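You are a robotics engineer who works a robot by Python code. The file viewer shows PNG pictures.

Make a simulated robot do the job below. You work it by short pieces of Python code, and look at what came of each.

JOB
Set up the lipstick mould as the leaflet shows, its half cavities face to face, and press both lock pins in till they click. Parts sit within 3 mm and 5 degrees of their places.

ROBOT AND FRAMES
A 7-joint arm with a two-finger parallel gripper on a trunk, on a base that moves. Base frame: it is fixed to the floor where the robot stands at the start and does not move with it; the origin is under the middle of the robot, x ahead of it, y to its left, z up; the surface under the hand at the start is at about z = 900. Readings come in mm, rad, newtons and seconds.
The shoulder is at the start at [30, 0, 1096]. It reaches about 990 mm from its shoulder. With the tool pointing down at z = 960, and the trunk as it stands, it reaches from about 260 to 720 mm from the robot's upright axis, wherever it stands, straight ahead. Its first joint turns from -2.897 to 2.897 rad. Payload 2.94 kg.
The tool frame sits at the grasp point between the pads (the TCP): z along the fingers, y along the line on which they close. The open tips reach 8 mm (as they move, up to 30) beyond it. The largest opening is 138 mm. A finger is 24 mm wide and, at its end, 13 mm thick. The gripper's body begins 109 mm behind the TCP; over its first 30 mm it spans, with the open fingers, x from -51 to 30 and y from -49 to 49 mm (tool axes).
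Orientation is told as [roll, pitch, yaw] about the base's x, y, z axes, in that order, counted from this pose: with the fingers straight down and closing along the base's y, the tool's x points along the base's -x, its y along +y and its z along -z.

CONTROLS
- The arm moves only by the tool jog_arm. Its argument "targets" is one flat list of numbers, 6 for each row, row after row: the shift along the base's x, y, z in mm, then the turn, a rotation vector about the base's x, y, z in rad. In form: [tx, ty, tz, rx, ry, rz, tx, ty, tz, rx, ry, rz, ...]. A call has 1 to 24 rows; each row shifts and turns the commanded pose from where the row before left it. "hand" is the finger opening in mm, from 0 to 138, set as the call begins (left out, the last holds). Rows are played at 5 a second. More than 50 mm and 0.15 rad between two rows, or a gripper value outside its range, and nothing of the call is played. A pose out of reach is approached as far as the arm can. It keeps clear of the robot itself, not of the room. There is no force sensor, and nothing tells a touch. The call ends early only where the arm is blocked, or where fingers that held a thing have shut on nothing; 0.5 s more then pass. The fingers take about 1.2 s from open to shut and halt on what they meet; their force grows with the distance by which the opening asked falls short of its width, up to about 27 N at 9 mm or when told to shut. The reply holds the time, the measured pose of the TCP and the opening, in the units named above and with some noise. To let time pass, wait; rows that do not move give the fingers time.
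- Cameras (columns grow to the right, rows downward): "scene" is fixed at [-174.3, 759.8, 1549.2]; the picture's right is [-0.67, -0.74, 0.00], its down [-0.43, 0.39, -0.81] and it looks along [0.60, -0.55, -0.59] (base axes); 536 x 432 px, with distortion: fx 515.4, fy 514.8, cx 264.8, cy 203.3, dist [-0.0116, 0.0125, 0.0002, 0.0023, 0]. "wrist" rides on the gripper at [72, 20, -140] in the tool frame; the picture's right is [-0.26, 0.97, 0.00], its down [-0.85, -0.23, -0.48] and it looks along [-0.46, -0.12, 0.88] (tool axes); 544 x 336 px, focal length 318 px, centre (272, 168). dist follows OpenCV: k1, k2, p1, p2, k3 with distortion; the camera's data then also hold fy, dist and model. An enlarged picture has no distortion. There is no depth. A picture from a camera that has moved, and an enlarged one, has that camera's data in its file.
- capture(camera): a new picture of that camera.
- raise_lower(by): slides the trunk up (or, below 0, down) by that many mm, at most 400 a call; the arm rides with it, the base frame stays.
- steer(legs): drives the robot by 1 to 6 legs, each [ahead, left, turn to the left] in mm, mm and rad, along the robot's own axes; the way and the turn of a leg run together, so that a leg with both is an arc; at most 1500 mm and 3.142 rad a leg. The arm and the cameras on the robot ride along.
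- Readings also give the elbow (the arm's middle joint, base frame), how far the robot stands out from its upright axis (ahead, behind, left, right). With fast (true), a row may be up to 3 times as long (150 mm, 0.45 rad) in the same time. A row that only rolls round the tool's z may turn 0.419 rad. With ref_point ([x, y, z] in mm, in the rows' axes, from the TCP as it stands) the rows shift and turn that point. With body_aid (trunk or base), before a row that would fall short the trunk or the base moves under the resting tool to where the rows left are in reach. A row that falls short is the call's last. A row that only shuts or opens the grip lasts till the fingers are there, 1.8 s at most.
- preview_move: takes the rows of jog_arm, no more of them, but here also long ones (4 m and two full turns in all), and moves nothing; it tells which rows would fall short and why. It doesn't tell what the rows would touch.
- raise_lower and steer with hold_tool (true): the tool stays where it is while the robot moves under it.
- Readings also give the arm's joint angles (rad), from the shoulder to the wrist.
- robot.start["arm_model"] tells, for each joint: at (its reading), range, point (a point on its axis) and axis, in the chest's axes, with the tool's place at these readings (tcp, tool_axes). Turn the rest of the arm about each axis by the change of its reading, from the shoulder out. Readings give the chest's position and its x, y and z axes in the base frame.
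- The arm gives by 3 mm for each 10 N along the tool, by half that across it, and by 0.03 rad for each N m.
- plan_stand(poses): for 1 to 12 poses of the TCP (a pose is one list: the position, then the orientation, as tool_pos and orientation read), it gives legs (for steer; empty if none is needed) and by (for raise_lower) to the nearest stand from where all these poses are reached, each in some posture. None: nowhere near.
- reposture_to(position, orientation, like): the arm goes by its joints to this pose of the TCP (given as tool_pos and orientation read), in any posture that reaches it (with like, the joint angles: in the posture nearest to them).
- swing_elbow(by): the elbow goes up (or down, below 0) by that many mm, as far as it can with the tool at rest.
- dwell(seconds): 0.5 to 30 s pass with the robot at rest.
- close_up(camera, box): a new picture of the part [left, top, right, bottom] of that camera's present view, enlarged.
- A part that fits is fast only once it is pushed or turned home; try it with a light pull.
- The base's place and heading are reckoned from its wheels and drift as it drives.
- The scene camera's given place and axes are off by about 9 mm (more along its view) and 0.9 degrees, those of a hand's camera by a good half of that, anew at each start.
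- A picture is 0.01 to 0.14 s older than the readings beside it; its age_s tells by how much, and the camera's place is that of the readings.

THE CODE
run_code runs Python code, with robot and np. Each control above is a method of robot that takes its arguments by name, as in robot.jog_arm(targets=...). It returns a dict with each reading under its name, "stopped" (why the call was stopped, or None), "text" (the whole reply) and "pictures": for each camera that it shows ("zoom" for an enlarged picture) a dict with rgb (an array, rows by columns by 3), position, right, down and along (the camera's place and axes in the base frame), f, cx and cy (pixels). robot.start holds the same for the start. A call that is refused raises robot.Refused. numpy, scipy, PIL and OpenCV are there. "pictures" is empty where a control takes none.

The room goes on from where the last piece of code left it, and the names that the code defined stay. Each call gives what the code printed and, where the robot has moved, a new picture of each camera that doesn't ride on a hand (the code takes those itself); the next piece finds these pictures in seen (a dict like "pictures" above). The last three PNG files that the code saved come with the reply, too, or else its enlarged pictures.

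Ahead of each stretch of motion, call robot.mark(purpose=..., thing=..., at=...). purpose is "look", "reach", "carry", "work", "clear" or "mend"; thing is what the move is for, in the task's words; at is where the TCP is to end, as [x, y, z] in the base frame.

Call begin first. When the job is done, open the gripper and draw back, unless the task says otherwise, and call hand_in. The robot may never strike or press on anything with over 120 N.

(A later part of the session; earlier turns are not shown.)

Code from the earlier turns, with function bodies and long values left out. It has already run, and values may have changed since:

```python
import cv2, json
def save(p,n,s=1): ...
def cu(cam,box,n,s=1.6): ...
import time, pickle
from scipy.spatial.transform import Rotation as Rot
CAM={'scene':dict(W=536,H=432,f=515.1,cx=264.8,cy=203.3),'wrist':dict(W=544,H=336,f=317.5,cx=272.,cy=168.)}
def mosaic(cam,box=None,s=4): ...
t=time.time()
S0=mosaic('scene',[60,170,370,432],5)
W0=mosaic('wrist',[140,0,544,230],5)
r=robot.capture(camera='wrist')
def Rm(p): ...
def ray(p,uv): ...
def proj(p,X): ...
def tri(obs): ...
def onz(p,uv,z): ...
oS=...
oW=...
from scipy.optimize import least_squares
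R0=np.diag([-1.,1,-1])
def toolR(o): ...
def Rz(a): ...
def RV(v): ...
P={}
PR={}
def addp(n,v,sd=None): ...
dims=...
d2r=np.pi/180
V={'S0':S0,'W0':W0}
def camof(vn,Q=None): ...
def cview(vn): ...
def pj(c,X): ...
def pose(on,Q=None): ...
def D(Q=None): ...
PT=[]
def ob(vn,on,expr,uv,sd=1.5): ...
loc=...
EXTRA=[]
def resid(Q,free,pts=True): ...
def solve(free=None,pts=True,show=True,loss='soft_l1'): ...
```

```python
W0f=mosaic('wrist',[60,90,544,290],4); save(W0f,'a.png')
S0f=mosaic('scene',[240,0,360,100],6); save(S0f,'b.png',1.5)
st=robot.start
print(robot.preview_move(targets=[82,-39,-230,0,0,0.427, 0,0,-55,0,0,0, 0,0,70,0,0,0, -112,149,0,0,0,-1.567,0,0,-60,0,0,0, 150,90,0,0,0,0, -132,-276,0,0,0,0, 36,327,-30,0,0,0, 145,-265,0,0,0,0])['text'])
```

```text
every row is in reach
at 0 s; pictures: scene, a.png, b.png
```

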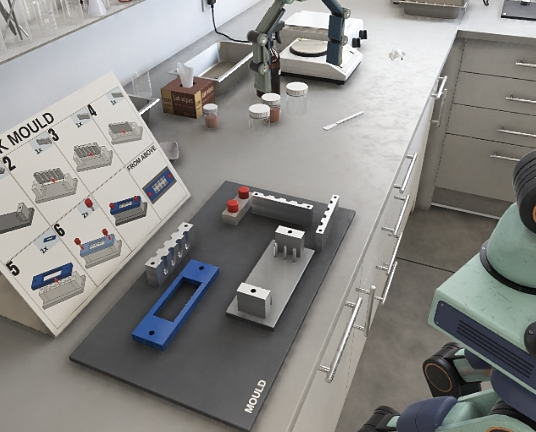

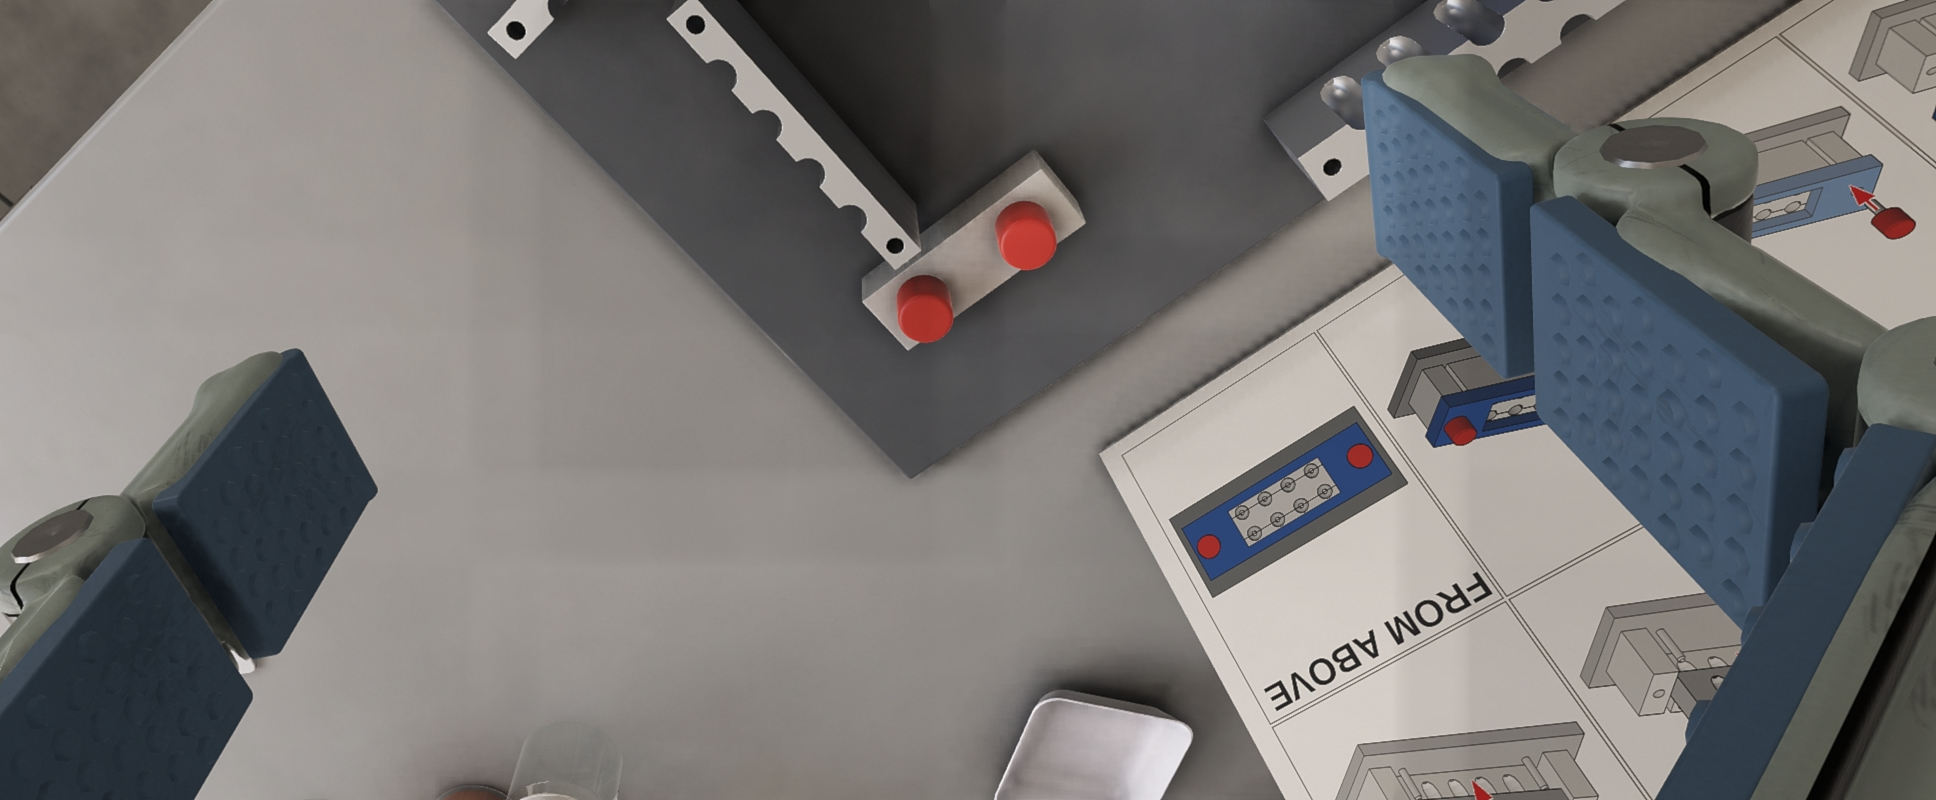

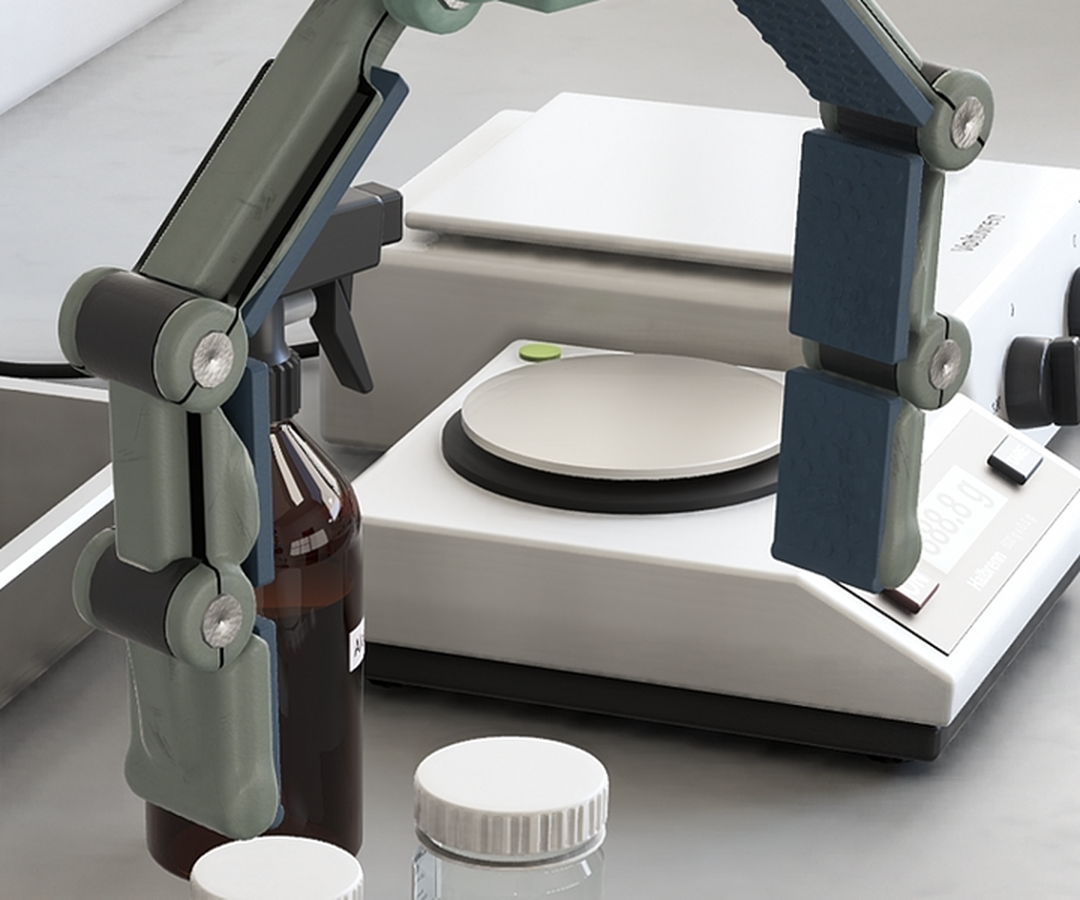

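```python
cmd=dict(p=np.array([359.4,213.2,1250.6]),R=np.eye(3))
LOG=[]; last=dict(robot.start)
def rd(r):
    global last
    last=r; LOG.append((cmd['p'].copy(),Rot.from_matrix(cmd['R']).as_euler('xyz'),r['tool_pos'],r['orientation'],r['width']))
    print('t',r['t'],'cmd',cmd['p'].round(1),Rot.from_matrix(cmd['R']).as_euler('xyz').round(4).tolist(),'| is',r['tool_pos'],r['orientation'],'w',r['width'],'stop',r['stopped'],'trunk',r.get('trunk travel left (down, up)'))
def rows_of(poses):
    p,R=cmd['p'],cmd['R']; rows=[]
    for q,S in poses:
        rows.append(np.r_[q-p,Rot.from_matrix(S@R.T).as_rotvec()]); p,R=q,S
    return np.array(rows)
def play(poses,hand=None):
    for i in range(0,len(poses),24):
        ps=poses[i:i+24]; rows=rows_of(ps)
        kw={} if hand is None or i else dict(hand=hand)
        r=robot.jog_arm(targets=[float(round(x,5)) for x in rows.ravel()],**kw)
        cmd['p'],cmd['R']=ps[-1][0].copy(),ps[-1][1].copy(); rd(r)
        if r['stopped']: print(r['text']); raise RuntimeError('stopped')
    return r
def asR(o): return cmd['R'] if o is None else (Rz(o) if np.isscalar(o) else (o if np.ndim(o)==2 else Rot.from_euler('xyz',o).as_matrix()))
def path(wps,v=35,w=0.11,smooth=0.6,nmin=2):
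    # way points (p, orientation); rounded corners, eased ends
    ps=[cmd['p']]+[np.array(p,float) for p,o in wps]; Rs=[cmd['R']]
    for p,o in wps: Rs.append(Rs[-1] if o is None else asR(o))
    X=np.array([np.r_[p,Rot.from_matrix(R@Rs[0].T).as_rotvec()] for p,R in zip(ps,Rs)])
    dX=np.diff(X,axis=0); c=np.r_[0,np.cumsum(np.maximum(np.linalg.norm(dX[:,:3],axis=1)/v,np.linalg.norm(dX[:,3:],axis=1)/w)+1e-6)]
    T=c[-1]+2*smooth; n=max(nmin,int(np.ceil(T))); out=[]
    for t in np.linspace(-smooth,c[-1]+smooth,n+1)[1:]:
        tt=np.linspace(t-smooth,t+smooth,41); x=np.array([np.interp(tt,c,X[:,j]).mean() for j in range(6)])
        out.append((x[:3],RV(x[3:])@Rs[0]))
    return out
def go(wps,hand=None,**k): return play(path(wps,**k),hand)
def grip(h): return play([(cmd['p'].copy(),cmd['R'].copy())],h)
robot.mark(purpose='reach',thing='first side plate of the mould',at=[441,174,962])
r=go([([441,174,1005],0.427)],hand=40,smooth=1.2)
print(r['text']); print(r['pictures'].keys())
W1=mosaic('wrist',None,4); save(W1,'a.png')
S1=mosaic('scene',[190,110,360,270],6); save(S1,'b.png')
T1=dict(p=np.array(r['tool_pos']),o=np.array(r['orientation']),w=r['width'])
print(W1['position'],W1['sd'])
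```

```text
t 2.4 cmd [ 441.  174. 1005.] [0.0, 0.0, 0.427] | is [442.3, 173.4, 1004.8] [0.001, 0.005, 0.426] w 40.0 stop None trunk [-316.0, 138.0]
t: 2.4
tool_pos: [442.3, 173.4, 1004.8]
orientation: [0.001, 0.005, 0.426]
width: 40.0
joint angles: [-0.429, 0.281, -0.038, 1.845, 0.016, 1.021, -0.042]
elbow: [151.4, 54.9, 1431.4]
joints allow a turn about the tool's z of: [4.014, -3.142]
trunk travel left (down, up): [-316.0, 138.0]
robot x, y, heading: [-3.4, -0.4, -0.005]
stands out: [496.0, 283.0, 290.0, 283.0]
chest position: [0.4, -0.7, 1095.9]
chest axes: [[1.0, 0.0, -0.0002], [0.0, 1.0, 0.0], [0.0002, 0.0, 1.0]]
dict_keys([])
[ 368.   162.4 1144. ] [0. 0. 0.]
at 2 s; pictures: scene, b.png
```

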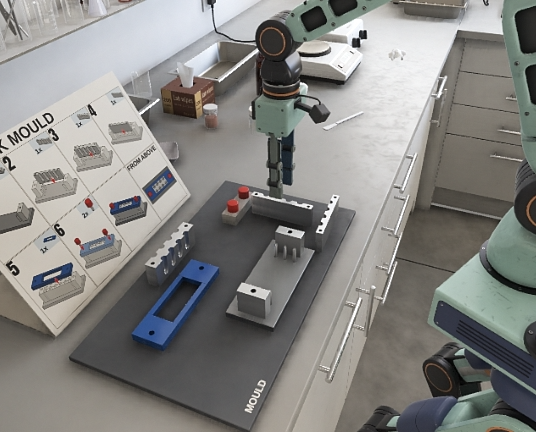

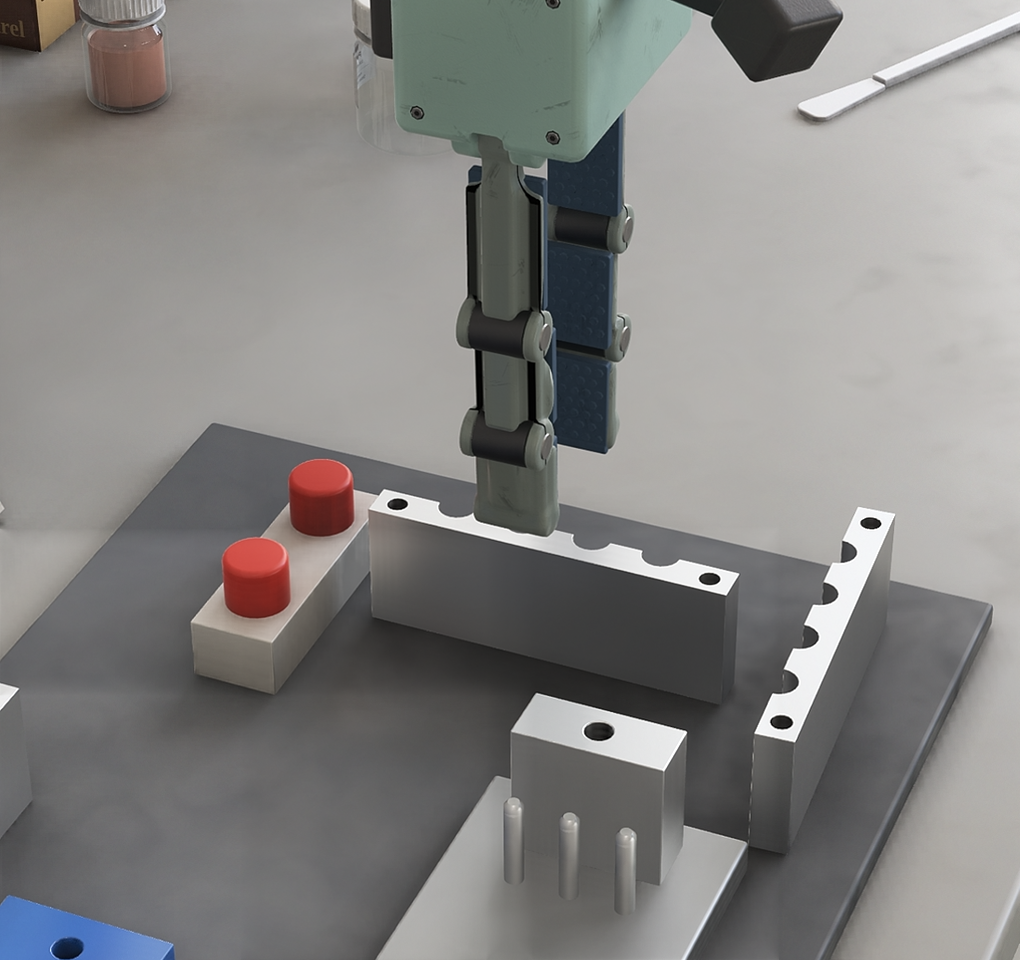

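View /workdir/runs/start0/a.png

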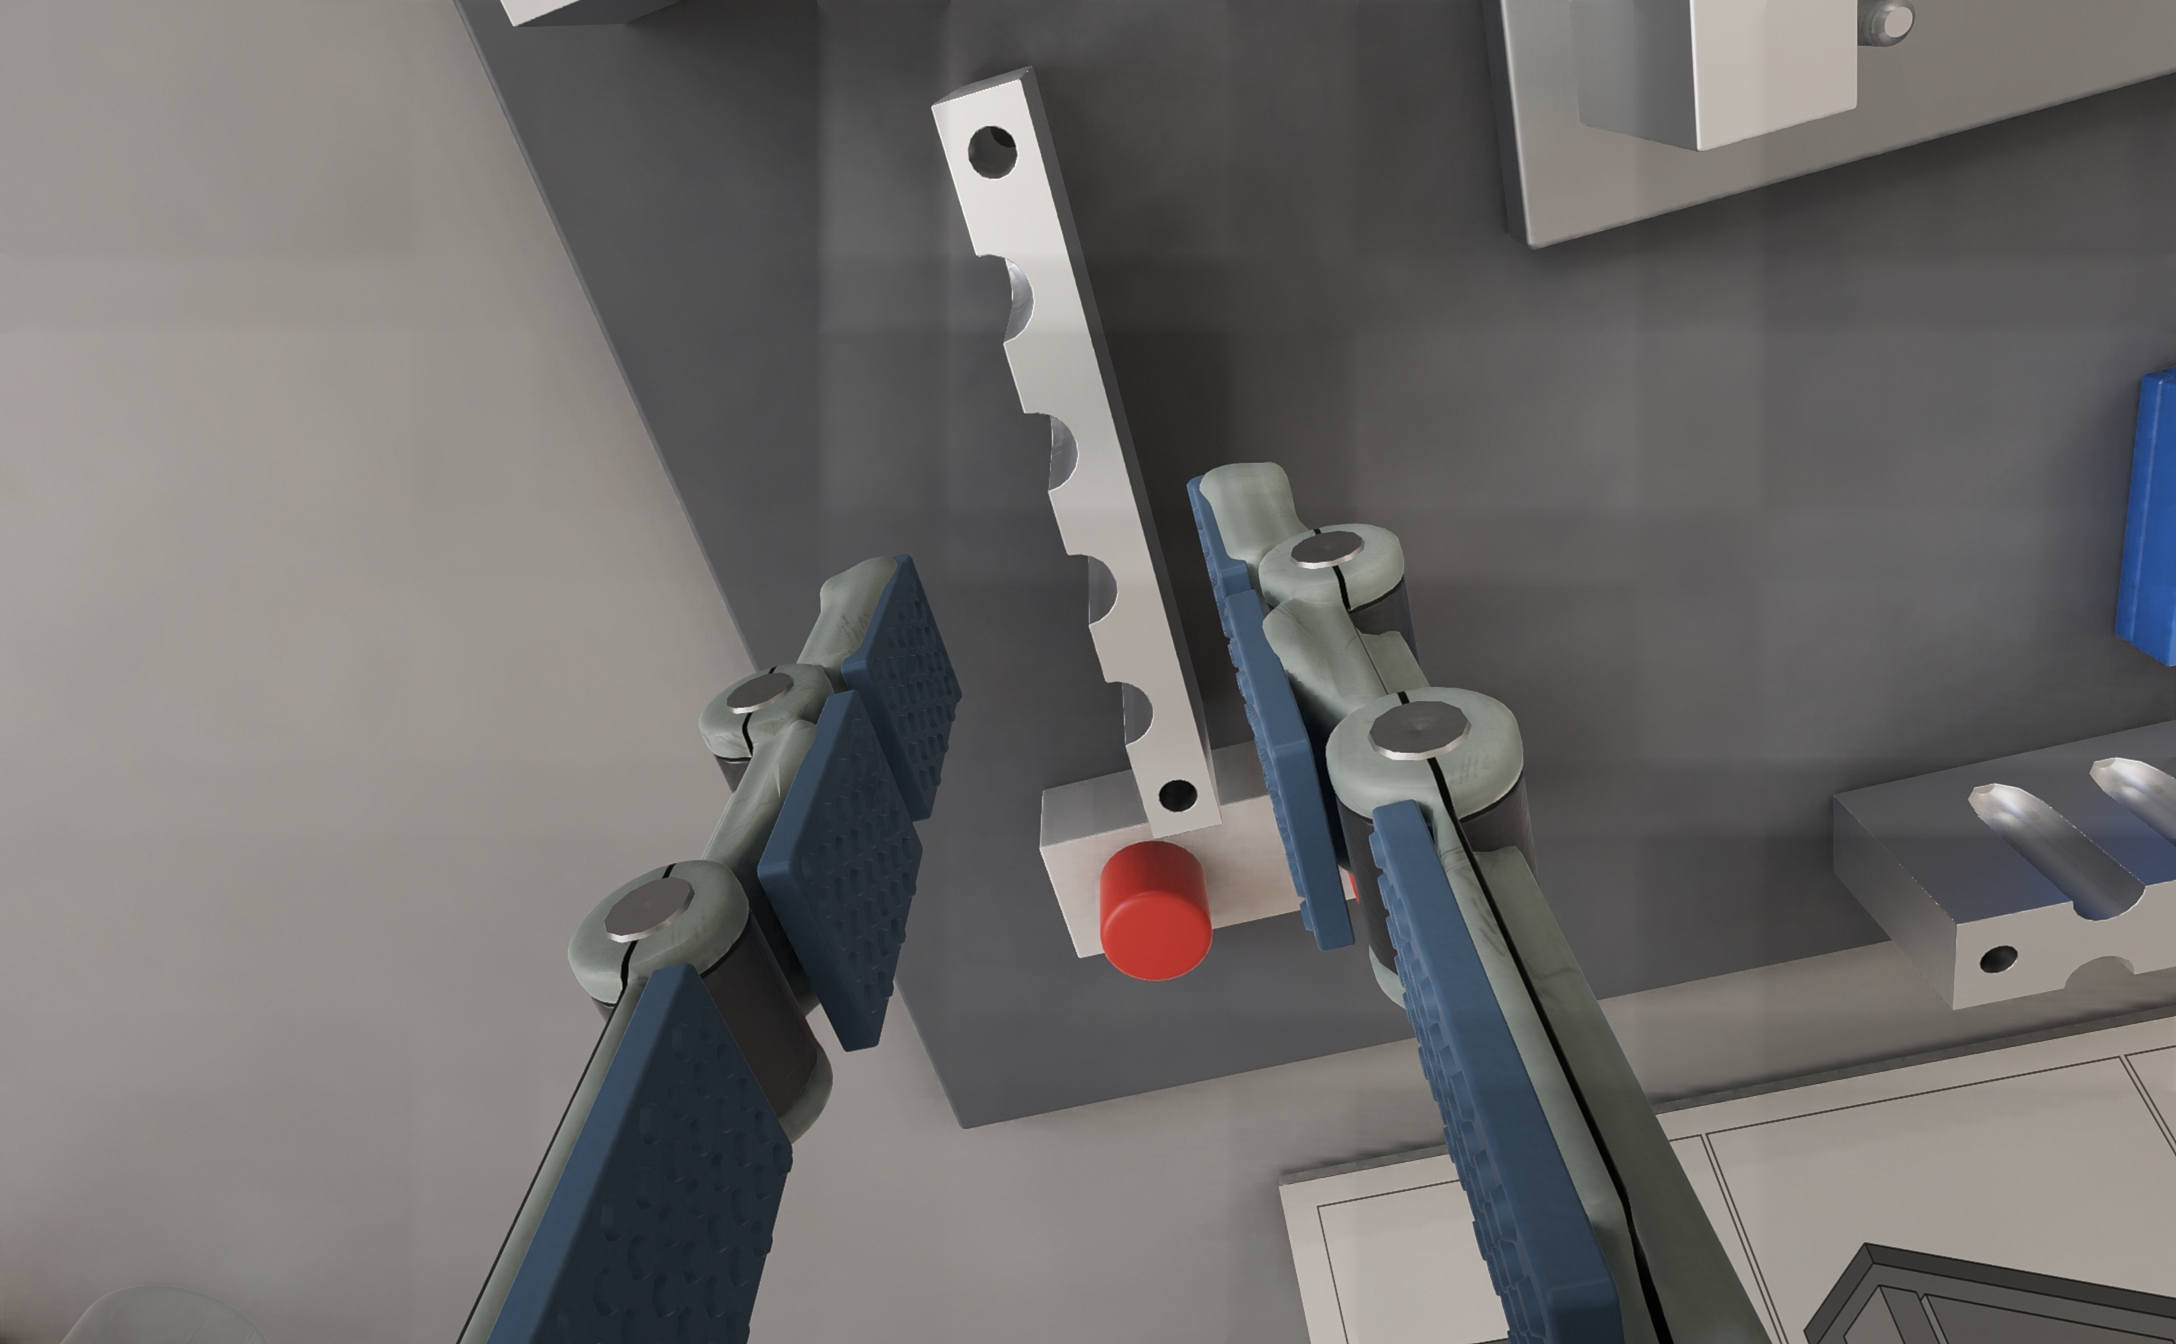

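```python
for Wv,p,o in((W0,st['tool_pos'],st['orientation']),(W1,T1['p'],T1['o'])):
    Rt=toolR(o); print((Wv['position']-p)@Rt, np.round(Rt.T@Rm(Wv),4).T.tolist())
MT=np.mean([(Wv['position']-p)@toolR(o) for Wv,p,o in((W0,st['tool_pos'],st['orientation']),(W1,T1['p'],T1['o']))],0)
MR=Rot.from_matrix([toolR(o).T@Rm(Wv) for Wv,o in((W0,st['orientation']),(W1,T1['o']))]).mean().as_matrix()
V.update(W1=W1,S1=S1,W0f=W0f,S0f=S0f)
W0['st']='W0';W0f['st']='W0';W1['st']='W1'
addp('v_W1',np.zeros(6),[.3,.3,.3,.001,.001,.001])
def toolpose(s,Q=None):
    Q=Q or P; p=V[s]; R=Rm(p)@MR.T; t=p['position']-R@MT; c=Q['v_'+s]
    return t+R@c[:3],R@RV(c[3:])
def camof(vn,Q=None):
    Q=Q or P; p=V[vn]; c=Q['c_'+p['cam']]
    if p['cam']=='wrist':
        t,R=toolpose(p['st'],Q); t=t+R@MT; R=R@MR
    else: t,R=p['position'],Rm(p)
    return t+R@c[:3],R@RV(c[3:]),p['f']*(1+Q['fs'][int(p['cam']=='wrist')]),p['cx'],p['cy']
def pose(on,Q=None):
    Q=Q or P
    if on.startswith('T:'): return toolpose(on[2:],Q)
    o=Q['o_'+on]
    if len(o)==3: return np.array([o[0],o[1],Q['zb'][0]]),Rz(o[2])
    return o[:3],Rz(o[5])@RV([o[3],o[4],0])
for k,v in dict(hx=15,hy=10,hl=35,hz0=-25,tl=33,hz1=-5,fw=12,fy=0).items(): dims[k]=v; addp(k,v,10)
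def obs(vn,on,L,sd=1.5,s=1):
    for e,uv in L.items(): ob(vn,on,e,np.array(uv)/s,sd)
obs('W1','T:W1',{'hx,-20-hy,hz1':(760,690),'hx,-20-hy,hz1-hl':(648,906),'hx,20+hy,hz1':(1327,548),'hx,20+hy,hz1-hl':(1419,727)},2)
obs('W1','T:W1',{'fw,-20-fy,hz1+tl':(910,555),'-fw,-20-fy,hz1+tl':(962,696),'fw,20+fy,hz1+tl':(1187,483)},4)
obs('S1','T:W1',{'hx,-20-hy,hz1':(624,337),'hx,-20-hy,hz1-hl':(626,231),'hx,20+hy,hz1':(546,446),'hx,20+hy,hz1-hl':(544,335),'fw,-20-fy,hz1+tl':(607,454)},2)
obs('W0f','T:W0',{'hx,-69-hy,hz0':(50,534),'hx,69+hy,hz0':(1653,144)},2)
obs('W0f','T:W0',{'fw,-69-fy,hz0+tl':(300,349),'-fw,-69-fy,hz0+tl':(378,491),'fw,69+fy,hz0+tl':(1362,76),'-fw,69+fy,hz0+tl':(1377,252)},4)
obs('S0f','T:W0',{'hx,-69-hy,hz0':(946,364),'hx,-69-hy,hz0-hl':(968,123),'hx,69+hy,hz0':(222,620),'hx,69+hy,hz0-hl':(212,360),'fw,-69-fy,hz0+tl':(876,594),'-fw,-69-fy,hz0+tl':(772,558)},2,1.5)
obs('W1','B',{'-ph,0,pH':(992,152),'ph,0,pH':(1178,795),'-pL,-pt,pH':(932,106),'-pL,pt,pH':(1021,79),'pL,-pt,pH':(1154,838),'pL,pt,pH':(1221,823),'-pL,pt,0':(1032,66)})
obs('W1','M',{'ph,0,pH':(1998,959),'pL,-mt,pH':(1957,924),'pL,mt,pH':(1953,1009),'pL,-mt,0':(1833,796)})
obs('W1','base',{'bL,bW,bT':(1531,249),'po+pl,pw,pz':(1700,151),'po-pl,pw,pz':(1857,107),'ph,dy,dz':(1897,19)})
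obs('W1','A',{'-pL,pt,pH':(513,26)}) if False else None
obs('W1','R1',{'0,0,rz':(1157,937)},3); obs('W1','C2',{'0,0,0':(963,1129)},3)
solve()
```

```text
[  71.339   20.761 -138.95 ] [[-0.2606, 0.9654, -0.0009], [-0.8483, -0.2294, -0.4772], [-0.461, -0.1236, 0.8788]]
[  72.9     20.825 -138.816] [[-0.2599, 0.9656, -0.0015], [-0.8496, -0.2295, -0.4749], [-0.4589, -0.1221, 0.8801]]
rms 0.6174765859450266 356
zb=906.31(3.20) pL=62.96(0.16) pH=44.20(0.29) pt=6.22(0.09) mt=10.59(0.14) ph=55.08(0.16) pr=3.50(10.00) bL=97.72(0.30) bW=41.17(0.19) bT=11.02(0.42) po=78.12(0.23) pl=9.78(0.10) pw=23.93(0.12) pz=56.22(0.39) por=4.50(10.00) dz=40.99(0.43) dy=17.48(0.18) fL=91.75(0.28) fW=27.73(0.20) fH=14.03(0.36) wL=46.77(0.20) wW=18.90(0.21) fr=4.50(10.00) rz=38.70(0.74) rr=10.00(10.00) cr=6.30(10.00) cs=23.00(10.00) dr=3.00(10.00) hx=13.36(0.34) hy=14.56(0.22) hl=40.39(0.33) hz0=-24.71(3.17) tl=36.73(0.50) hz1=-3.20(3.18) fw=12.05(0.21) fy=0.72(0.30)
c_scene [-0.2928, -3.1429, 22.6541, -0.0001, -0.0124, 0.009] +- [1.6025, 2.8102, 3.5089, 0.0015, 0.0017, 0.0013]
c_wrist [1.4629, -2.4637, 2.6245, 0.011, -0.0021, 0.0058] +- [0.2855, 1.528, 2.8154, 0.0015, 0.0015, 0.0013]
fs [0.0006, -0.001] +- [0.0028, 0.0019]
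o_base [311.8531, 315.3361, -1.1432] +- [0.5257, 0.4802, 0.0022]
o_A [345.682, 141.8231, -1.0897] +- [0.4847, 0.3883, 0.0028]
o_B [436.0979, 176.4208, 0.425] +- [0.4492, 0.3213, 0.0022]
o_M [475.4045, 411.3794, -1.1432] +- [0.5903, 0.6816, 0.0028]
o_F [382.0466, 461.7238, -1.1423] +- [0.6511, 0.7496, 0.0025]
o_R1 [522.4331, 202.3504, 0.0] +- [0.7866, 0.5131, 0.01]
o_R2 [501.4962, 248.0327, -0.0] +- [0.7713, 0.5733, 0.01]
o_C1 [351.5185, 49.2327, -0.0] +- [0.6738, 0.6723, 0.01]
o_C2 [621.7935, 173.0027, -0.0] +- [0.9308, 0.667, 0.01]
v_W0 [0.1826, -0.0166, -0.0441, 0.0001, 0.0002, 0.0007] +- [0.2851, 0.267, 0.2903, 0.0009, 0.0009, 0.0009]
v_W1 [-0.1666, -0.046, 0.0625, 0.0002, -0.0002, -0.0005] +- [0.2778, 0.2735, 0.2909, 0.0009, 0.0009, 0.0009]
at 2 s; pictures: none, as the robot has not moved
```

```python
from scipy.ndimage import map_coordinates, gaussian_filter1d
for k,v in dict(dt=1.8).items(): dims[k]=v; addp(k,v,3)
P['pr'][:]=3.3;P['cs'][:]=23
DK=list(dims)
class L_:  # linear forms in the dims
    pass
E={k:np.eye(len(DK)+1)[i] for i,k in enumerate(DK)}; ONE=np.eye(len(DK)+1)[-1]; Z_=0*ONE
def dvec(d): return np.r_[[d[k] for k in DK],1.]
def seg(a,b,step=3.,mar=1.0):
    a=np.array(a);b=np.array(b);dv=dvec(D());L=np.linalg.norm((b-a)@dv); n=max(2,int((L-2*mar)/step)+1)
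    t=(b-a)@dv/L
    return [(a+(b-a)*s,t) for s in np.linspace(mar/L,1-mar/L,n)]
def arc(c,r,a0=0,a1=2*np.pi,n=16):
    return [(np.array([c[0]+r*np.cos(a),c[1]+r*np.sin(a),c[2]]),np.array([-np.sin(a),np.cos(a),0])) for a in a0+(np.arange(n)+.5)/n*(a1-a0)]
def rect(x0,x1,y0,y1,z,**k): return seg((x0,y0,z),(x1,y0,z),**k)+seg((x1,y0,z),(x1,y1,z),**k)+seg((x1,y1,z),(x0,y1,z),**k)+seg((x0,y1,z),(x0,y0,z),**k)
def verts(x0,x1,y0,y1,z0,z1,**k): return sum([seg((x,y,z0),(x,y,z1),**k) for x in(x0,x1) for y in(y0,y1)],[])
def model(kind):
    e=type('e',(),E); d=type('d',(),D()); S=[];B=[]
    if kind in'ABM':
        t=e.mt if kind=='M' else e.pt; sides={'A':[1],'B':[-1],'M':[1,-1]}[kind]
        for s in(1,-1):
            S+=seg((s*e.pL,-t,e.pH),(s*e.pL,t,e.pH),2)+arc((s*e.ph,Z_,e.pH),e.pr)
            if s in sides:
                xs=[-e.pL]+sum([[c*e.cs-e.cr,c*e.cs+e.cr] for c in(-1.5,-.5,.5,1.5)],[])+[e.pL]
                for i in range(0,10,2): S+=seg((xs[i],s*t,e.pH),(xs[i+1],s*t,e.pH))
                for c in(-1.5,-.5,.5,1.5): S+=arc((c*e.cs,s*t,e.pH),e.cr,-s*.2,-s*(np.pi-.2),6)
            else: S+=seg((-e.pL,s*t,e.pH),(e.pL,s*t,e.pH))
        S+=rect(-e.pL,e.pL,-t,t,Z_,step=4)+verts(-e.pL,e.pL,-t,t,Z_,e.pH,step=4)
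        tt=d.mt if kind=='M' else d.pt; B=[((-d.pL,-tt,0),(d.pL,tt,d.pH))]
    if kind=='b':
        S+=rect(-e.bL,e.bL,-e.bW,e.bW,e.bT,step=6,mar=3); B=[((-d.bL,-d.bW,0),(d.bL,d.bW,d.bT))]
        for s in(1,-1):
            S+=rect(s*e.po-e.pl,s*e.po+e.pl,-e.pw,e.pw,e.pz)+arc((s*e.po,Z_,e.pz),e.por)+verts(s*e.po-e.pl,s*e.po+e.pl,-e.pw,e.pw,e.bT,e.pz,step=5)
            B.append(((s*d.po-d.pl,-d.pw,0),(s*d.po+d.pl,d.pw,d.pz)))
            for j in(-1,0,1): S+=arc((s*e.ph,j*e.dy,e.dz),e.dt,n=8); B.append(((s*d.ph-3,j*d.dy-3,0),(s*d.ph+3,j*d.dy+3,d.dz)))
    if kind=='F':
        S+=rect(-e.fL,e.fL,-e.fW,e.fW,e.fH,step=4)+rect(-e.wL,e.wL,-e.wW,e.wW,e.fH,step=4)+arc((e.po,Z_,e.fH),e.fr)+arc((-e.po,Z_,e.fH),e.fr)
        B=[((-d.fL,-d.fW,0),(-d.wL,d.fW,d.fH)),((d.wL,-d.fW,0),(d.fL,d.fW,d.fH)),((-d.fL,-d.fW,0),(d.fL,-d.wW,d.fH)),((-d.fL,d.wW,0),(d.fL,d.fW,d.fH))]
    if kind=='R': B=[((-10,-10,18),(10,10,d.rz))]
    return S,B
def handboxes(w):
    h=w/2; tip=tipz(w)
    B=[((-52,-50,-250),(32,50,-105)),((30,-5,-200),(95,45,-150))]
    for s in(1,-1):
        for x,y0,y1,z0,z1 in[(12.7,h-1,h+14.5,tip-30,tip+.7),(15,h-1,h+25,tip-88,tip-26),(15,min(h,22)-1,max(h+25,47),-110,tip-85)]:
            B.append(((-x,min(s*y0,s*y1),z0),(x,max(s*y0,s*y1),z1)))
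    return B
def tipz(w): return 29.6-66.6+np.sqrt(66.6**2-(w/2-20)**2)
def hidden(X,o,t,R,B,grow):
    x=(X-t)@R; oo=(o-t)@R; dd=oo-x; dd[np.abs(dd)<1e-9]=1e-9; h=np.zeros(len(X),bool)
    for lo,hi in B:
        a=(np.array(lo)-grow-x)/dd; b=(np.array(hi)+grow-x)/dd
        t0=np.minimum(a,b).max(1); t1=np.maximum(a,b).min(1); h|=(t1>np.maximum(t0,0))&(t0<1)
    return h
INST={};ED={}
def edges(vn,rng=6,only=None,thr=5):
    inst,hand=INST[vn]; c=camof(vn); dv=dvec(D()); im=V[vn].setdefault('blur',cv2.GaussianBlur(V[vn]['rgb'].astype(np.float32),(0,0),0.8)); H,W=im.shape[:2]
    Ms={on:model(k) for on,k in inst.items()}
    for on in inst:
        if only and on not in only: continue
        S,_=Ms[on]; ED.pop((vn,on),None)
        if not S: continue
        A=np.array([s[0] for s in S]);T=np.array([s[1] for s in S]); t,R=pose(on); X=t+(A@dv)@R.T
        uv=pj(c,X); tg=pj(c,X+.1*T@R.T)-uv; tg/=np.linalg.norm(tg,axis=1)[:,None]; n=tg[:,::-1]*[1,-1]
        ok=(uv[:,0]>rng+3)&(uv[:,0]<W-rng-4)&(uv[:,1]>rng+3)&(uv[:,1]<H-rng-4)&(((X-c[0])@c[1])[:,2]>10)
        for o2 in inst: ok&=~hidden(X,c[0],*pose(o2),Ms[o2][1],-.15 if o2==on else .5)
        if hand: ok&=~hidden(X,c[0],*toolpose(hand[0]),handboxes(hand[1])[(2 if V[vn]['cam']=='wrist' else 0):],.5)
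        A,uv,n,tg=A[ok],uv[ok],n[ok],tg[ok]
        if not len(A): continue
        s=np.arange(-rng-1,rng+1.01,.25)
        pts=uv[:,None,None]+n[:,None,None]*s[None,:,None,None]+tg[:,None,None]*np.array([-1.5,0,1.5])[None,None,:,None]
        pr=np.stack([map_coordinates(im[...,k],[pts[...,1],pts[...,0]],order=1).mean(2) for k in range(3)],-1)
        g=np.sqrt((gaussian_filter1d(pr,3,axis=1,order=1,mode='nearest')**2).mean(-1))*4
        gw=g*np.exp(-.5*(s/rng)**2); i=gw.argmax(1); ar=np.arange(len(i))
        for _ in range(8): # climb to the true peak
            ip=np.minimum(i+1,len(s)-1);im_=np.maximum(i-1,0); i=np.where(g[ar,ip]>g[ar,i],ip,np.where(g[ar,im_]>g[ar,i],im_,i))
        ok=(g[ar,i]>thr)&(np.abs(s[i])<rng)
        if ok.sum(): ED[(vn,on)]=(A[ok],(uv+n*s[i][:,None])[ok],n[ok],np.clip(g[ar,i][ok]/20,.3,1)/2.0)
ACT=None
def eres(Q,C,d):
    dv=dvec(d); out=[np.zeros(0)]
    for (vn,on),(A,m,n,w) in ED.items():
        if ACT and vn not in ACT: continue
        t,R=pose(on,Q); r=((pj(C[vn],t+(A@dv)@R.T)-m)*n).sum(1)
        out.append(w*np.sign(r)*1.2*np.sqrt(np.log1p((r/1.2)**2)))
    return np.concatenate(out)
EXTRA[:]=[eres,lambda Q,C,d:np.array([(d['hz0']+d['tl']-8)/.3])]
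def overlay(vn,name,box=None,s=1):
    im=V[vn]['rgb'].copy(); c=camof(vn); dv=dvec(D())
    if box is None: box=[0,0,im.shape[1],im.shape[0]]
    im=cv2.resize(im[box[1]:box[3],box[0]:box[2]],None,fx=s,fy=s,interpolation=cv2.INTER_CUBIC)
    for (v,on),(A,m,n,w) in ED.items():
        if v!=vn: continue
        t,R=pose(on); uv=pj(c,t+(A@dv)@R.T); r=((uv-m)*n).sum(1)
        for q,e in zip(uv,r): cv2.circle(im,tuple(np.round(((q-box[:2]+.5)*s-.5)*16).astype(int).tolist()),30,(0,255,0) if abs(e)<1.5 else (255,0,255),-1,cv2.LINE_AA,4)
    save(im,name)
def estat(vs=None):
    dv=dvec(D())
    for (v,on),(A,m,n,w) in ED.items():
        if vs and v not in vs: continue
        t,R=pose(on); r=((pj(camof(v),t+(A@dv)@R.T)-m)*n).sum(1); print(f'{v}/{on}: n={len(r)} med={np.median(np.abs(r)):.2f}',end='; ')
    print()
for s_ in('W0','W1'): PR['v_'+s_]=(np.zeros(6),np.array([.6,.6,.6,.002,.002,.002]))
I0={'base':'b','A':'A','B':'B','M':'M','F':'F','R1':'R','R2':'R'}
INST.update(S0=(I0,None),W0=(I0,('W0',138)),W1=(I0,('W1',40)),S1=(I0,('W1',40)))
t0=time.time()
for it,rng in enumerate((7,4,3)):
    for v in INST: edges(v,rng)
    solve(show=it==2)
estat(); print(time.time()-t0)
overlay('S0','a.png',[330,50,1450,930]); overlay('W1','b.png',[850,0,2176,1100],.8)
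```

```text
rms 0.2813233660686198 3128
zb=909.39(1.08) pL=63.07(0.20) pH=44.53(0.22) pt=6.39(0.03) mt=10.96(0.07) ph=55.13(0.18) pr=3.33(0.04) bL=98.02(0.32) bW=41.73(0.14) bT=10.95(0.24) po=78.22(0.25) pl=9.91(0.06) pw=24.08(0.10) pz=56.49(0.28) por=4.39(0.09) dz=41.52(0.29) dy=17.68(0.11) fL=91.84(0.31) fW=27.92(0.11) fH=14.50(0.23) wL=47.05(0.18) wW=19.02(0.09) fr=4.56(0.09) rz=38.86(0.72) rr=10.00(10.00) cr=6.28(0.05) cs=24.06(0.09) dr=3.00(10.00) hx=13.45(0.35) hy=14.48(0.23) hl=40.41(0.33) hz0=-28.76(0.60) tl=36.79(0.52) hz1=-7.23(0.70) fw=12.06(0.21) fy=0.70(0.31) dt=1.85(0.07)
c_scene [0.5148, -7.9364, 19.4946, -0.0021, -0.0133, 0.0092] +- [1.7361, 1.0505, 3.4372, 0.0009, 0.0018, 0.0013]
c_wrist [1.4046, -0.772, -0.804, 0.0097, -0.0017, 0.0056] +- [0.3249, 0.3818, 0.7711, 0.0017, 0.0017, 0.0013]
fs [-0.0003, -0.001] +- [0.0025, 0.0016]
o_base [312.0318, 315.3167, -1.1431] +- [0.6675, 0.6215, 0.0021]
o_A [345.9111, 141.5799, -1.0882] +- [0.5928, 0.511, 0.0021]
o_B [436.4723, 176.4107, 0.4261] +- [0.5984, 0.4746, 0.0021]
o_M [475.8317, 411.7966, -1.1426] +- [0.7635, 0.8781, 0.0024]
o_F [382.5399, 462.2041, -1.1428] +- [0.7969, 0.9843, 0.0022]
o_R1 [523.0519, 202.3916, 0.0] +- [0.94, 0.6375, 0.01]
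o_R2 [502.0785, 248.101, -0.0] +- [0.9057, 0.6819, 0.01]
o_C1 [351.7845, 48.8763, -0.0] +- [0.7855, 0.8148, 0.01]
o_C2 [622.8141, 172.971, 0.0] +- [1.1392, 0.7882, 0.01]
v_W0 [0.3712, 0.0134, -0.3431, -0.0001, 0.0006, 0.0009] +- [0.4933, 0.4607, 0.5671, 0.0013, 0.0015, 0.0014]
v_W1 [-0.3072, -0.0947, 0.4951, 0.0007, -0.0007, -0.0006] +- [0.4788, 0.4756, 0.5889, 0.0015, 0.0016, 0.0014]
S0/base: n=279 med=0.01; S0/A: n=174 med=0.02; S0/B: n=190 med=0.01; S0/M: n=202 med=0.24; S0/F: n=220 med=0.24; W0/base: n=146 med=0.25; W0/A: n=201 med=0.25; W0/B: n=183 med=0.25; W0/M: n=157 med=0.26; W0/F: n=155 med=0.23; W1/base: n=51 med=0.49; W1/A: n=9 med=0.19; W1/B: n=201 med=0.25; W1/M: n=81 med=0.25; W1/F: n=1 med=0.02; S1/base: n=132 med=0.24; S1/A: n=175 med=0.22; S1/B: n=177 med=0.01; S1/M: n=10 med=0.25; S1/F: n=26 med=0.24; 
11.015363216400146
at 2 s; pictures: a.png, b.png
```

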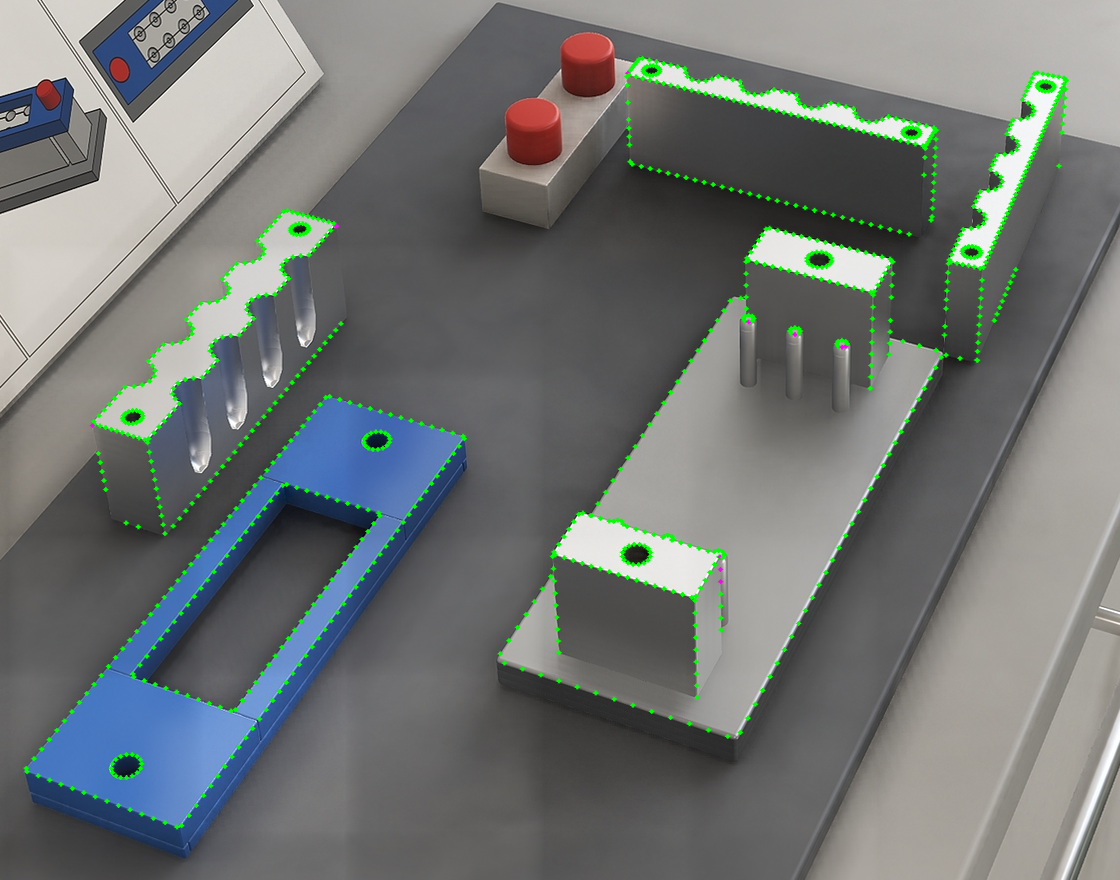

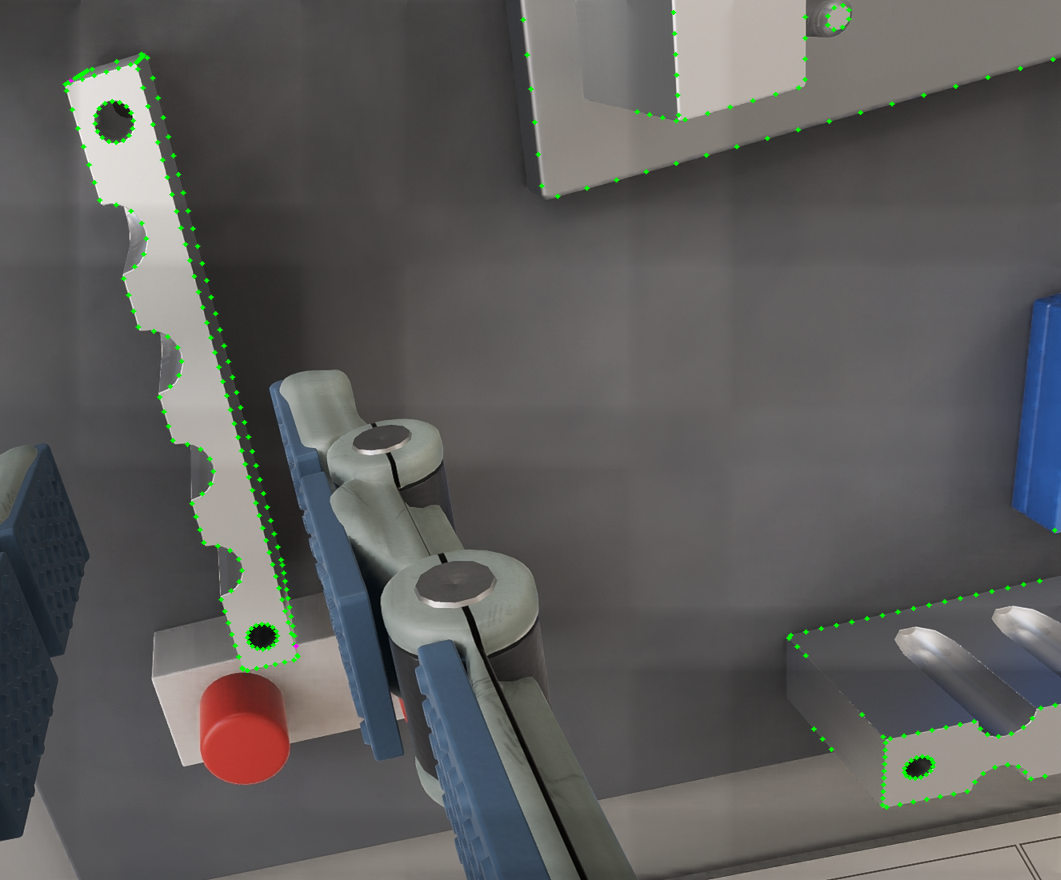

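```python
def eul(R): return Rot.from_matrix(R).as_euler('xyz')
def tp(s):
    t,R=toolpose(s); return t,eul(R@R0)
print(tp('W0'),tp('W1'))
off=tp('W1')[0]-cmd['p']; print(off)
tgt=np.array([436.5,176.4,954-18+28.2])
robot.mark(purpose='reach',thing='first side plate of the mould',at=tgt.tolist())
go([(tgt-off+[0,0,22],0.426),(tgt-off,0.426)],v=14)
NS=[1]
def station(sbox=None,wbox=None,ws=4):
    NS[0]+=1; n=NS[0]; w=mosaic('wrist',wbox,ws); w['st']=f'W{n}'; w['w']=last['width']; w['cmd']=(cmd['p'].copy(),cmd['R'].copy()); V[f'W{n}']=w
    addp(f'v_W{n}',np.zeros(6),[.6,.6,.6,.002,.002,.002])
    if sbox is not None: V[f'S{n}']=mosaic('scene',sbox,6)
    return n
def fit(n,inst,free,rngs=(12,7,4,3),show=False):
    global ACT
    vs=[v for v in(f'W{n}',f'S{n}') if v in V]; ACT=vs
    for v in vs: INST[v]=(inst,(f'W{n}',V[f'W{n}']['w']+1.5))
    for rng in rngs:
        for v in vs: edges(v,rng)
        solve([f'v_W{n}']+free,pts=False,show=show and rng==rngs[-1])
    ACT=None; estat(vs); t,o=tp(f'W{n}'); c=V[f'W{n}']['cmd']
    print('tool',t,np.round(o,4).tolist(),'off',t-c[0],np.round(o-eul(c[1]),4).tolist(),'v',np.round(P[f'v_W{n}'],4).tolist())
def rel(a,b):
    ta,Ra=pose(a);tb,Rb=pose(b)
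    if a.startswith('T:'): Ra=Ra@R0
    if b.startswith('T:'): Rb=Rb@R0
    return (ta-tb)@Rb,np.round(eul(Rb.T@Ra),4).tolist()
n=station([220,150,350,270]); fit(n,I0,[]); print(rel(f'T:W{n}','B'))
overlay(f'W{n}','a.png',None,.55)
```

```text
(array([ 359.572,  213.069, 1250.91 ]), array([-0.002,  0.   , -0.001])) (array([ 441.696,  173.183, 1004.14 ]), array([0.001, 0.006, 0.427]))
[ 0.696 -0.817 -0.86 ]
t 3.9 cmd [435.8 177.2 965.1] [0.0, 0.0, 0.426] | is [435.9, 177.2, 966.0] [0.0, 0.001, 0.427] w 40.0 stop None trunk [-316.0, 138.0]
W2/base: n=54 med=0.52; W2/A: n=31 med=0.26; W2/B: n=198 med=0.25; W2/M: n=69 med=0.51; S2/base: n=132 med=0.25; S2/A: n=175 med=0.00; S2/B: n=157 med=0.25; 
tool [435.984 176.701 965.187] [0.0002, 0.0026, 0.4252] off [ 0.18  -0.516  0.127] [0.0002, 0.0026, -0.0008] v [-0.0713, 0.2045, 0.3646, 0.0012, -0.0021, -0.0004]
(array([-0.325,  0.466, 55.801]), [0.0002, 0.0026, -0.001])
at 4 s; pictures: scene, a.png
```

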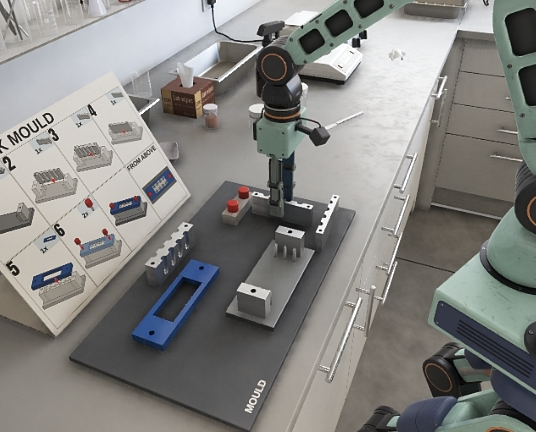

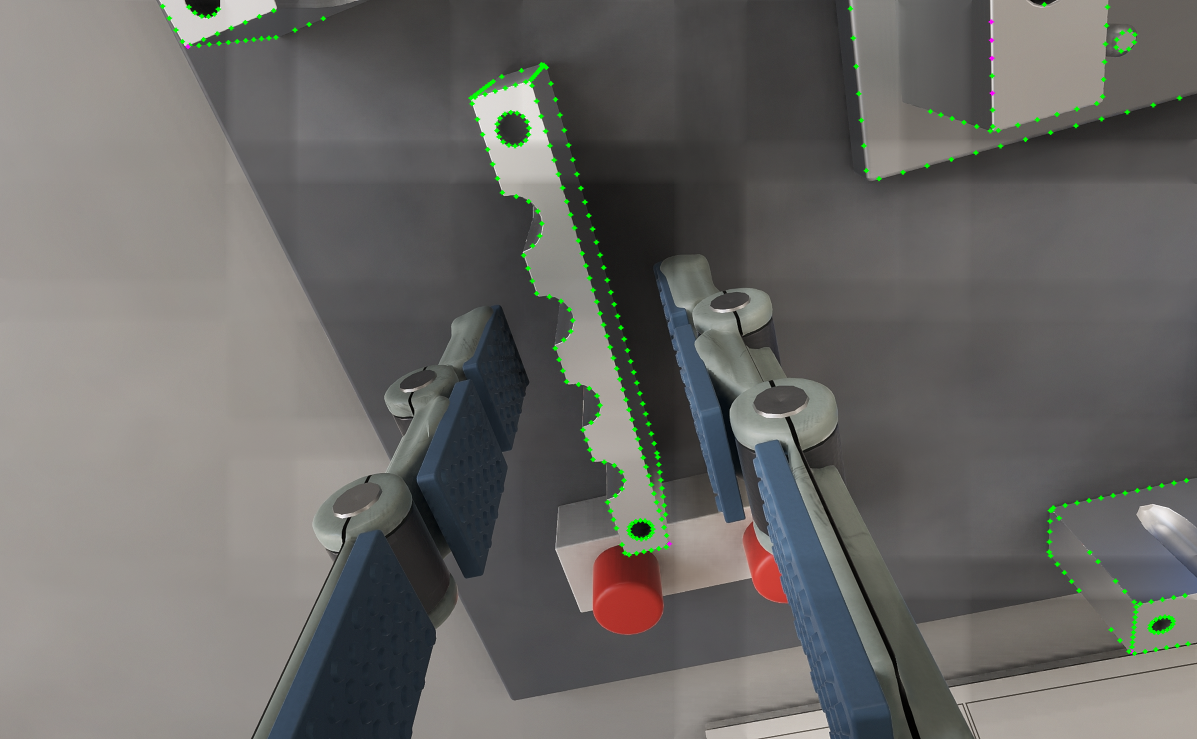

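```python
grip(0)
def set6(name,t,R,sd=(3,3,3,.05,.05,.05)):
    yaw=eul(R)[2]; rv=Rot.from_matrix(Rz(-yaw)@R).as_rotvec(); addp('o_'+name,np.r_[t,rv[:2],yaw+rv[2]],sd)
n=station([220,150,350,270]); set6(f'B{n}',*pose('B'))
I={k:v for k,v in I0.items() if k!='B'}
fit(n,{**I,f'B{n}':'B'},[f'o_B{n}']); print('moved',rel(f'B{n}','B'),'in hand',rel(f'B{n}',f'T:W{n}'))
overlay(f'W{n}','a.png',None,.55); save(V[f'S{n}'],'b.png')
```

```text
t 4.6 cmd [435.8 177.2 965.1] [0.0, 0.0, 0.426] | is [435.9, 177.3, 965.9] [0.0, 0.001, 0.427] w 12.9 stop None trunk [-316.0, 138.0]
W3/base: n=55 med=0.50; W3/A: n=33 med=0.28; W3/M: n=67 med=0.27; W3/B3: n=101 med=0.25; S3/base: n=133 med=0.25; S3/A: n=175 med=0.00; S3/B3: n=159 med=0.02; 
tool [435.978 176.734 964.951] [0.0012, 0.0029, 0.4251] off [ 0.175 -0.483 -0.109] [0.0012, 0.0029, -0.0009] v [-0.0891, 0.2178, 0.4929, 0.0004, -0.0018, -0.0005]
moved (array([-0.009,  0.18 ,  0.137]), [-0.0141, -0.0004, 0.0006]) in hand (array([  0.469,  -0.386, -55.426]), [-0.0153, -0.0033, 0.0016])
at 5 s; pictures: scene, a.png, b.png
```

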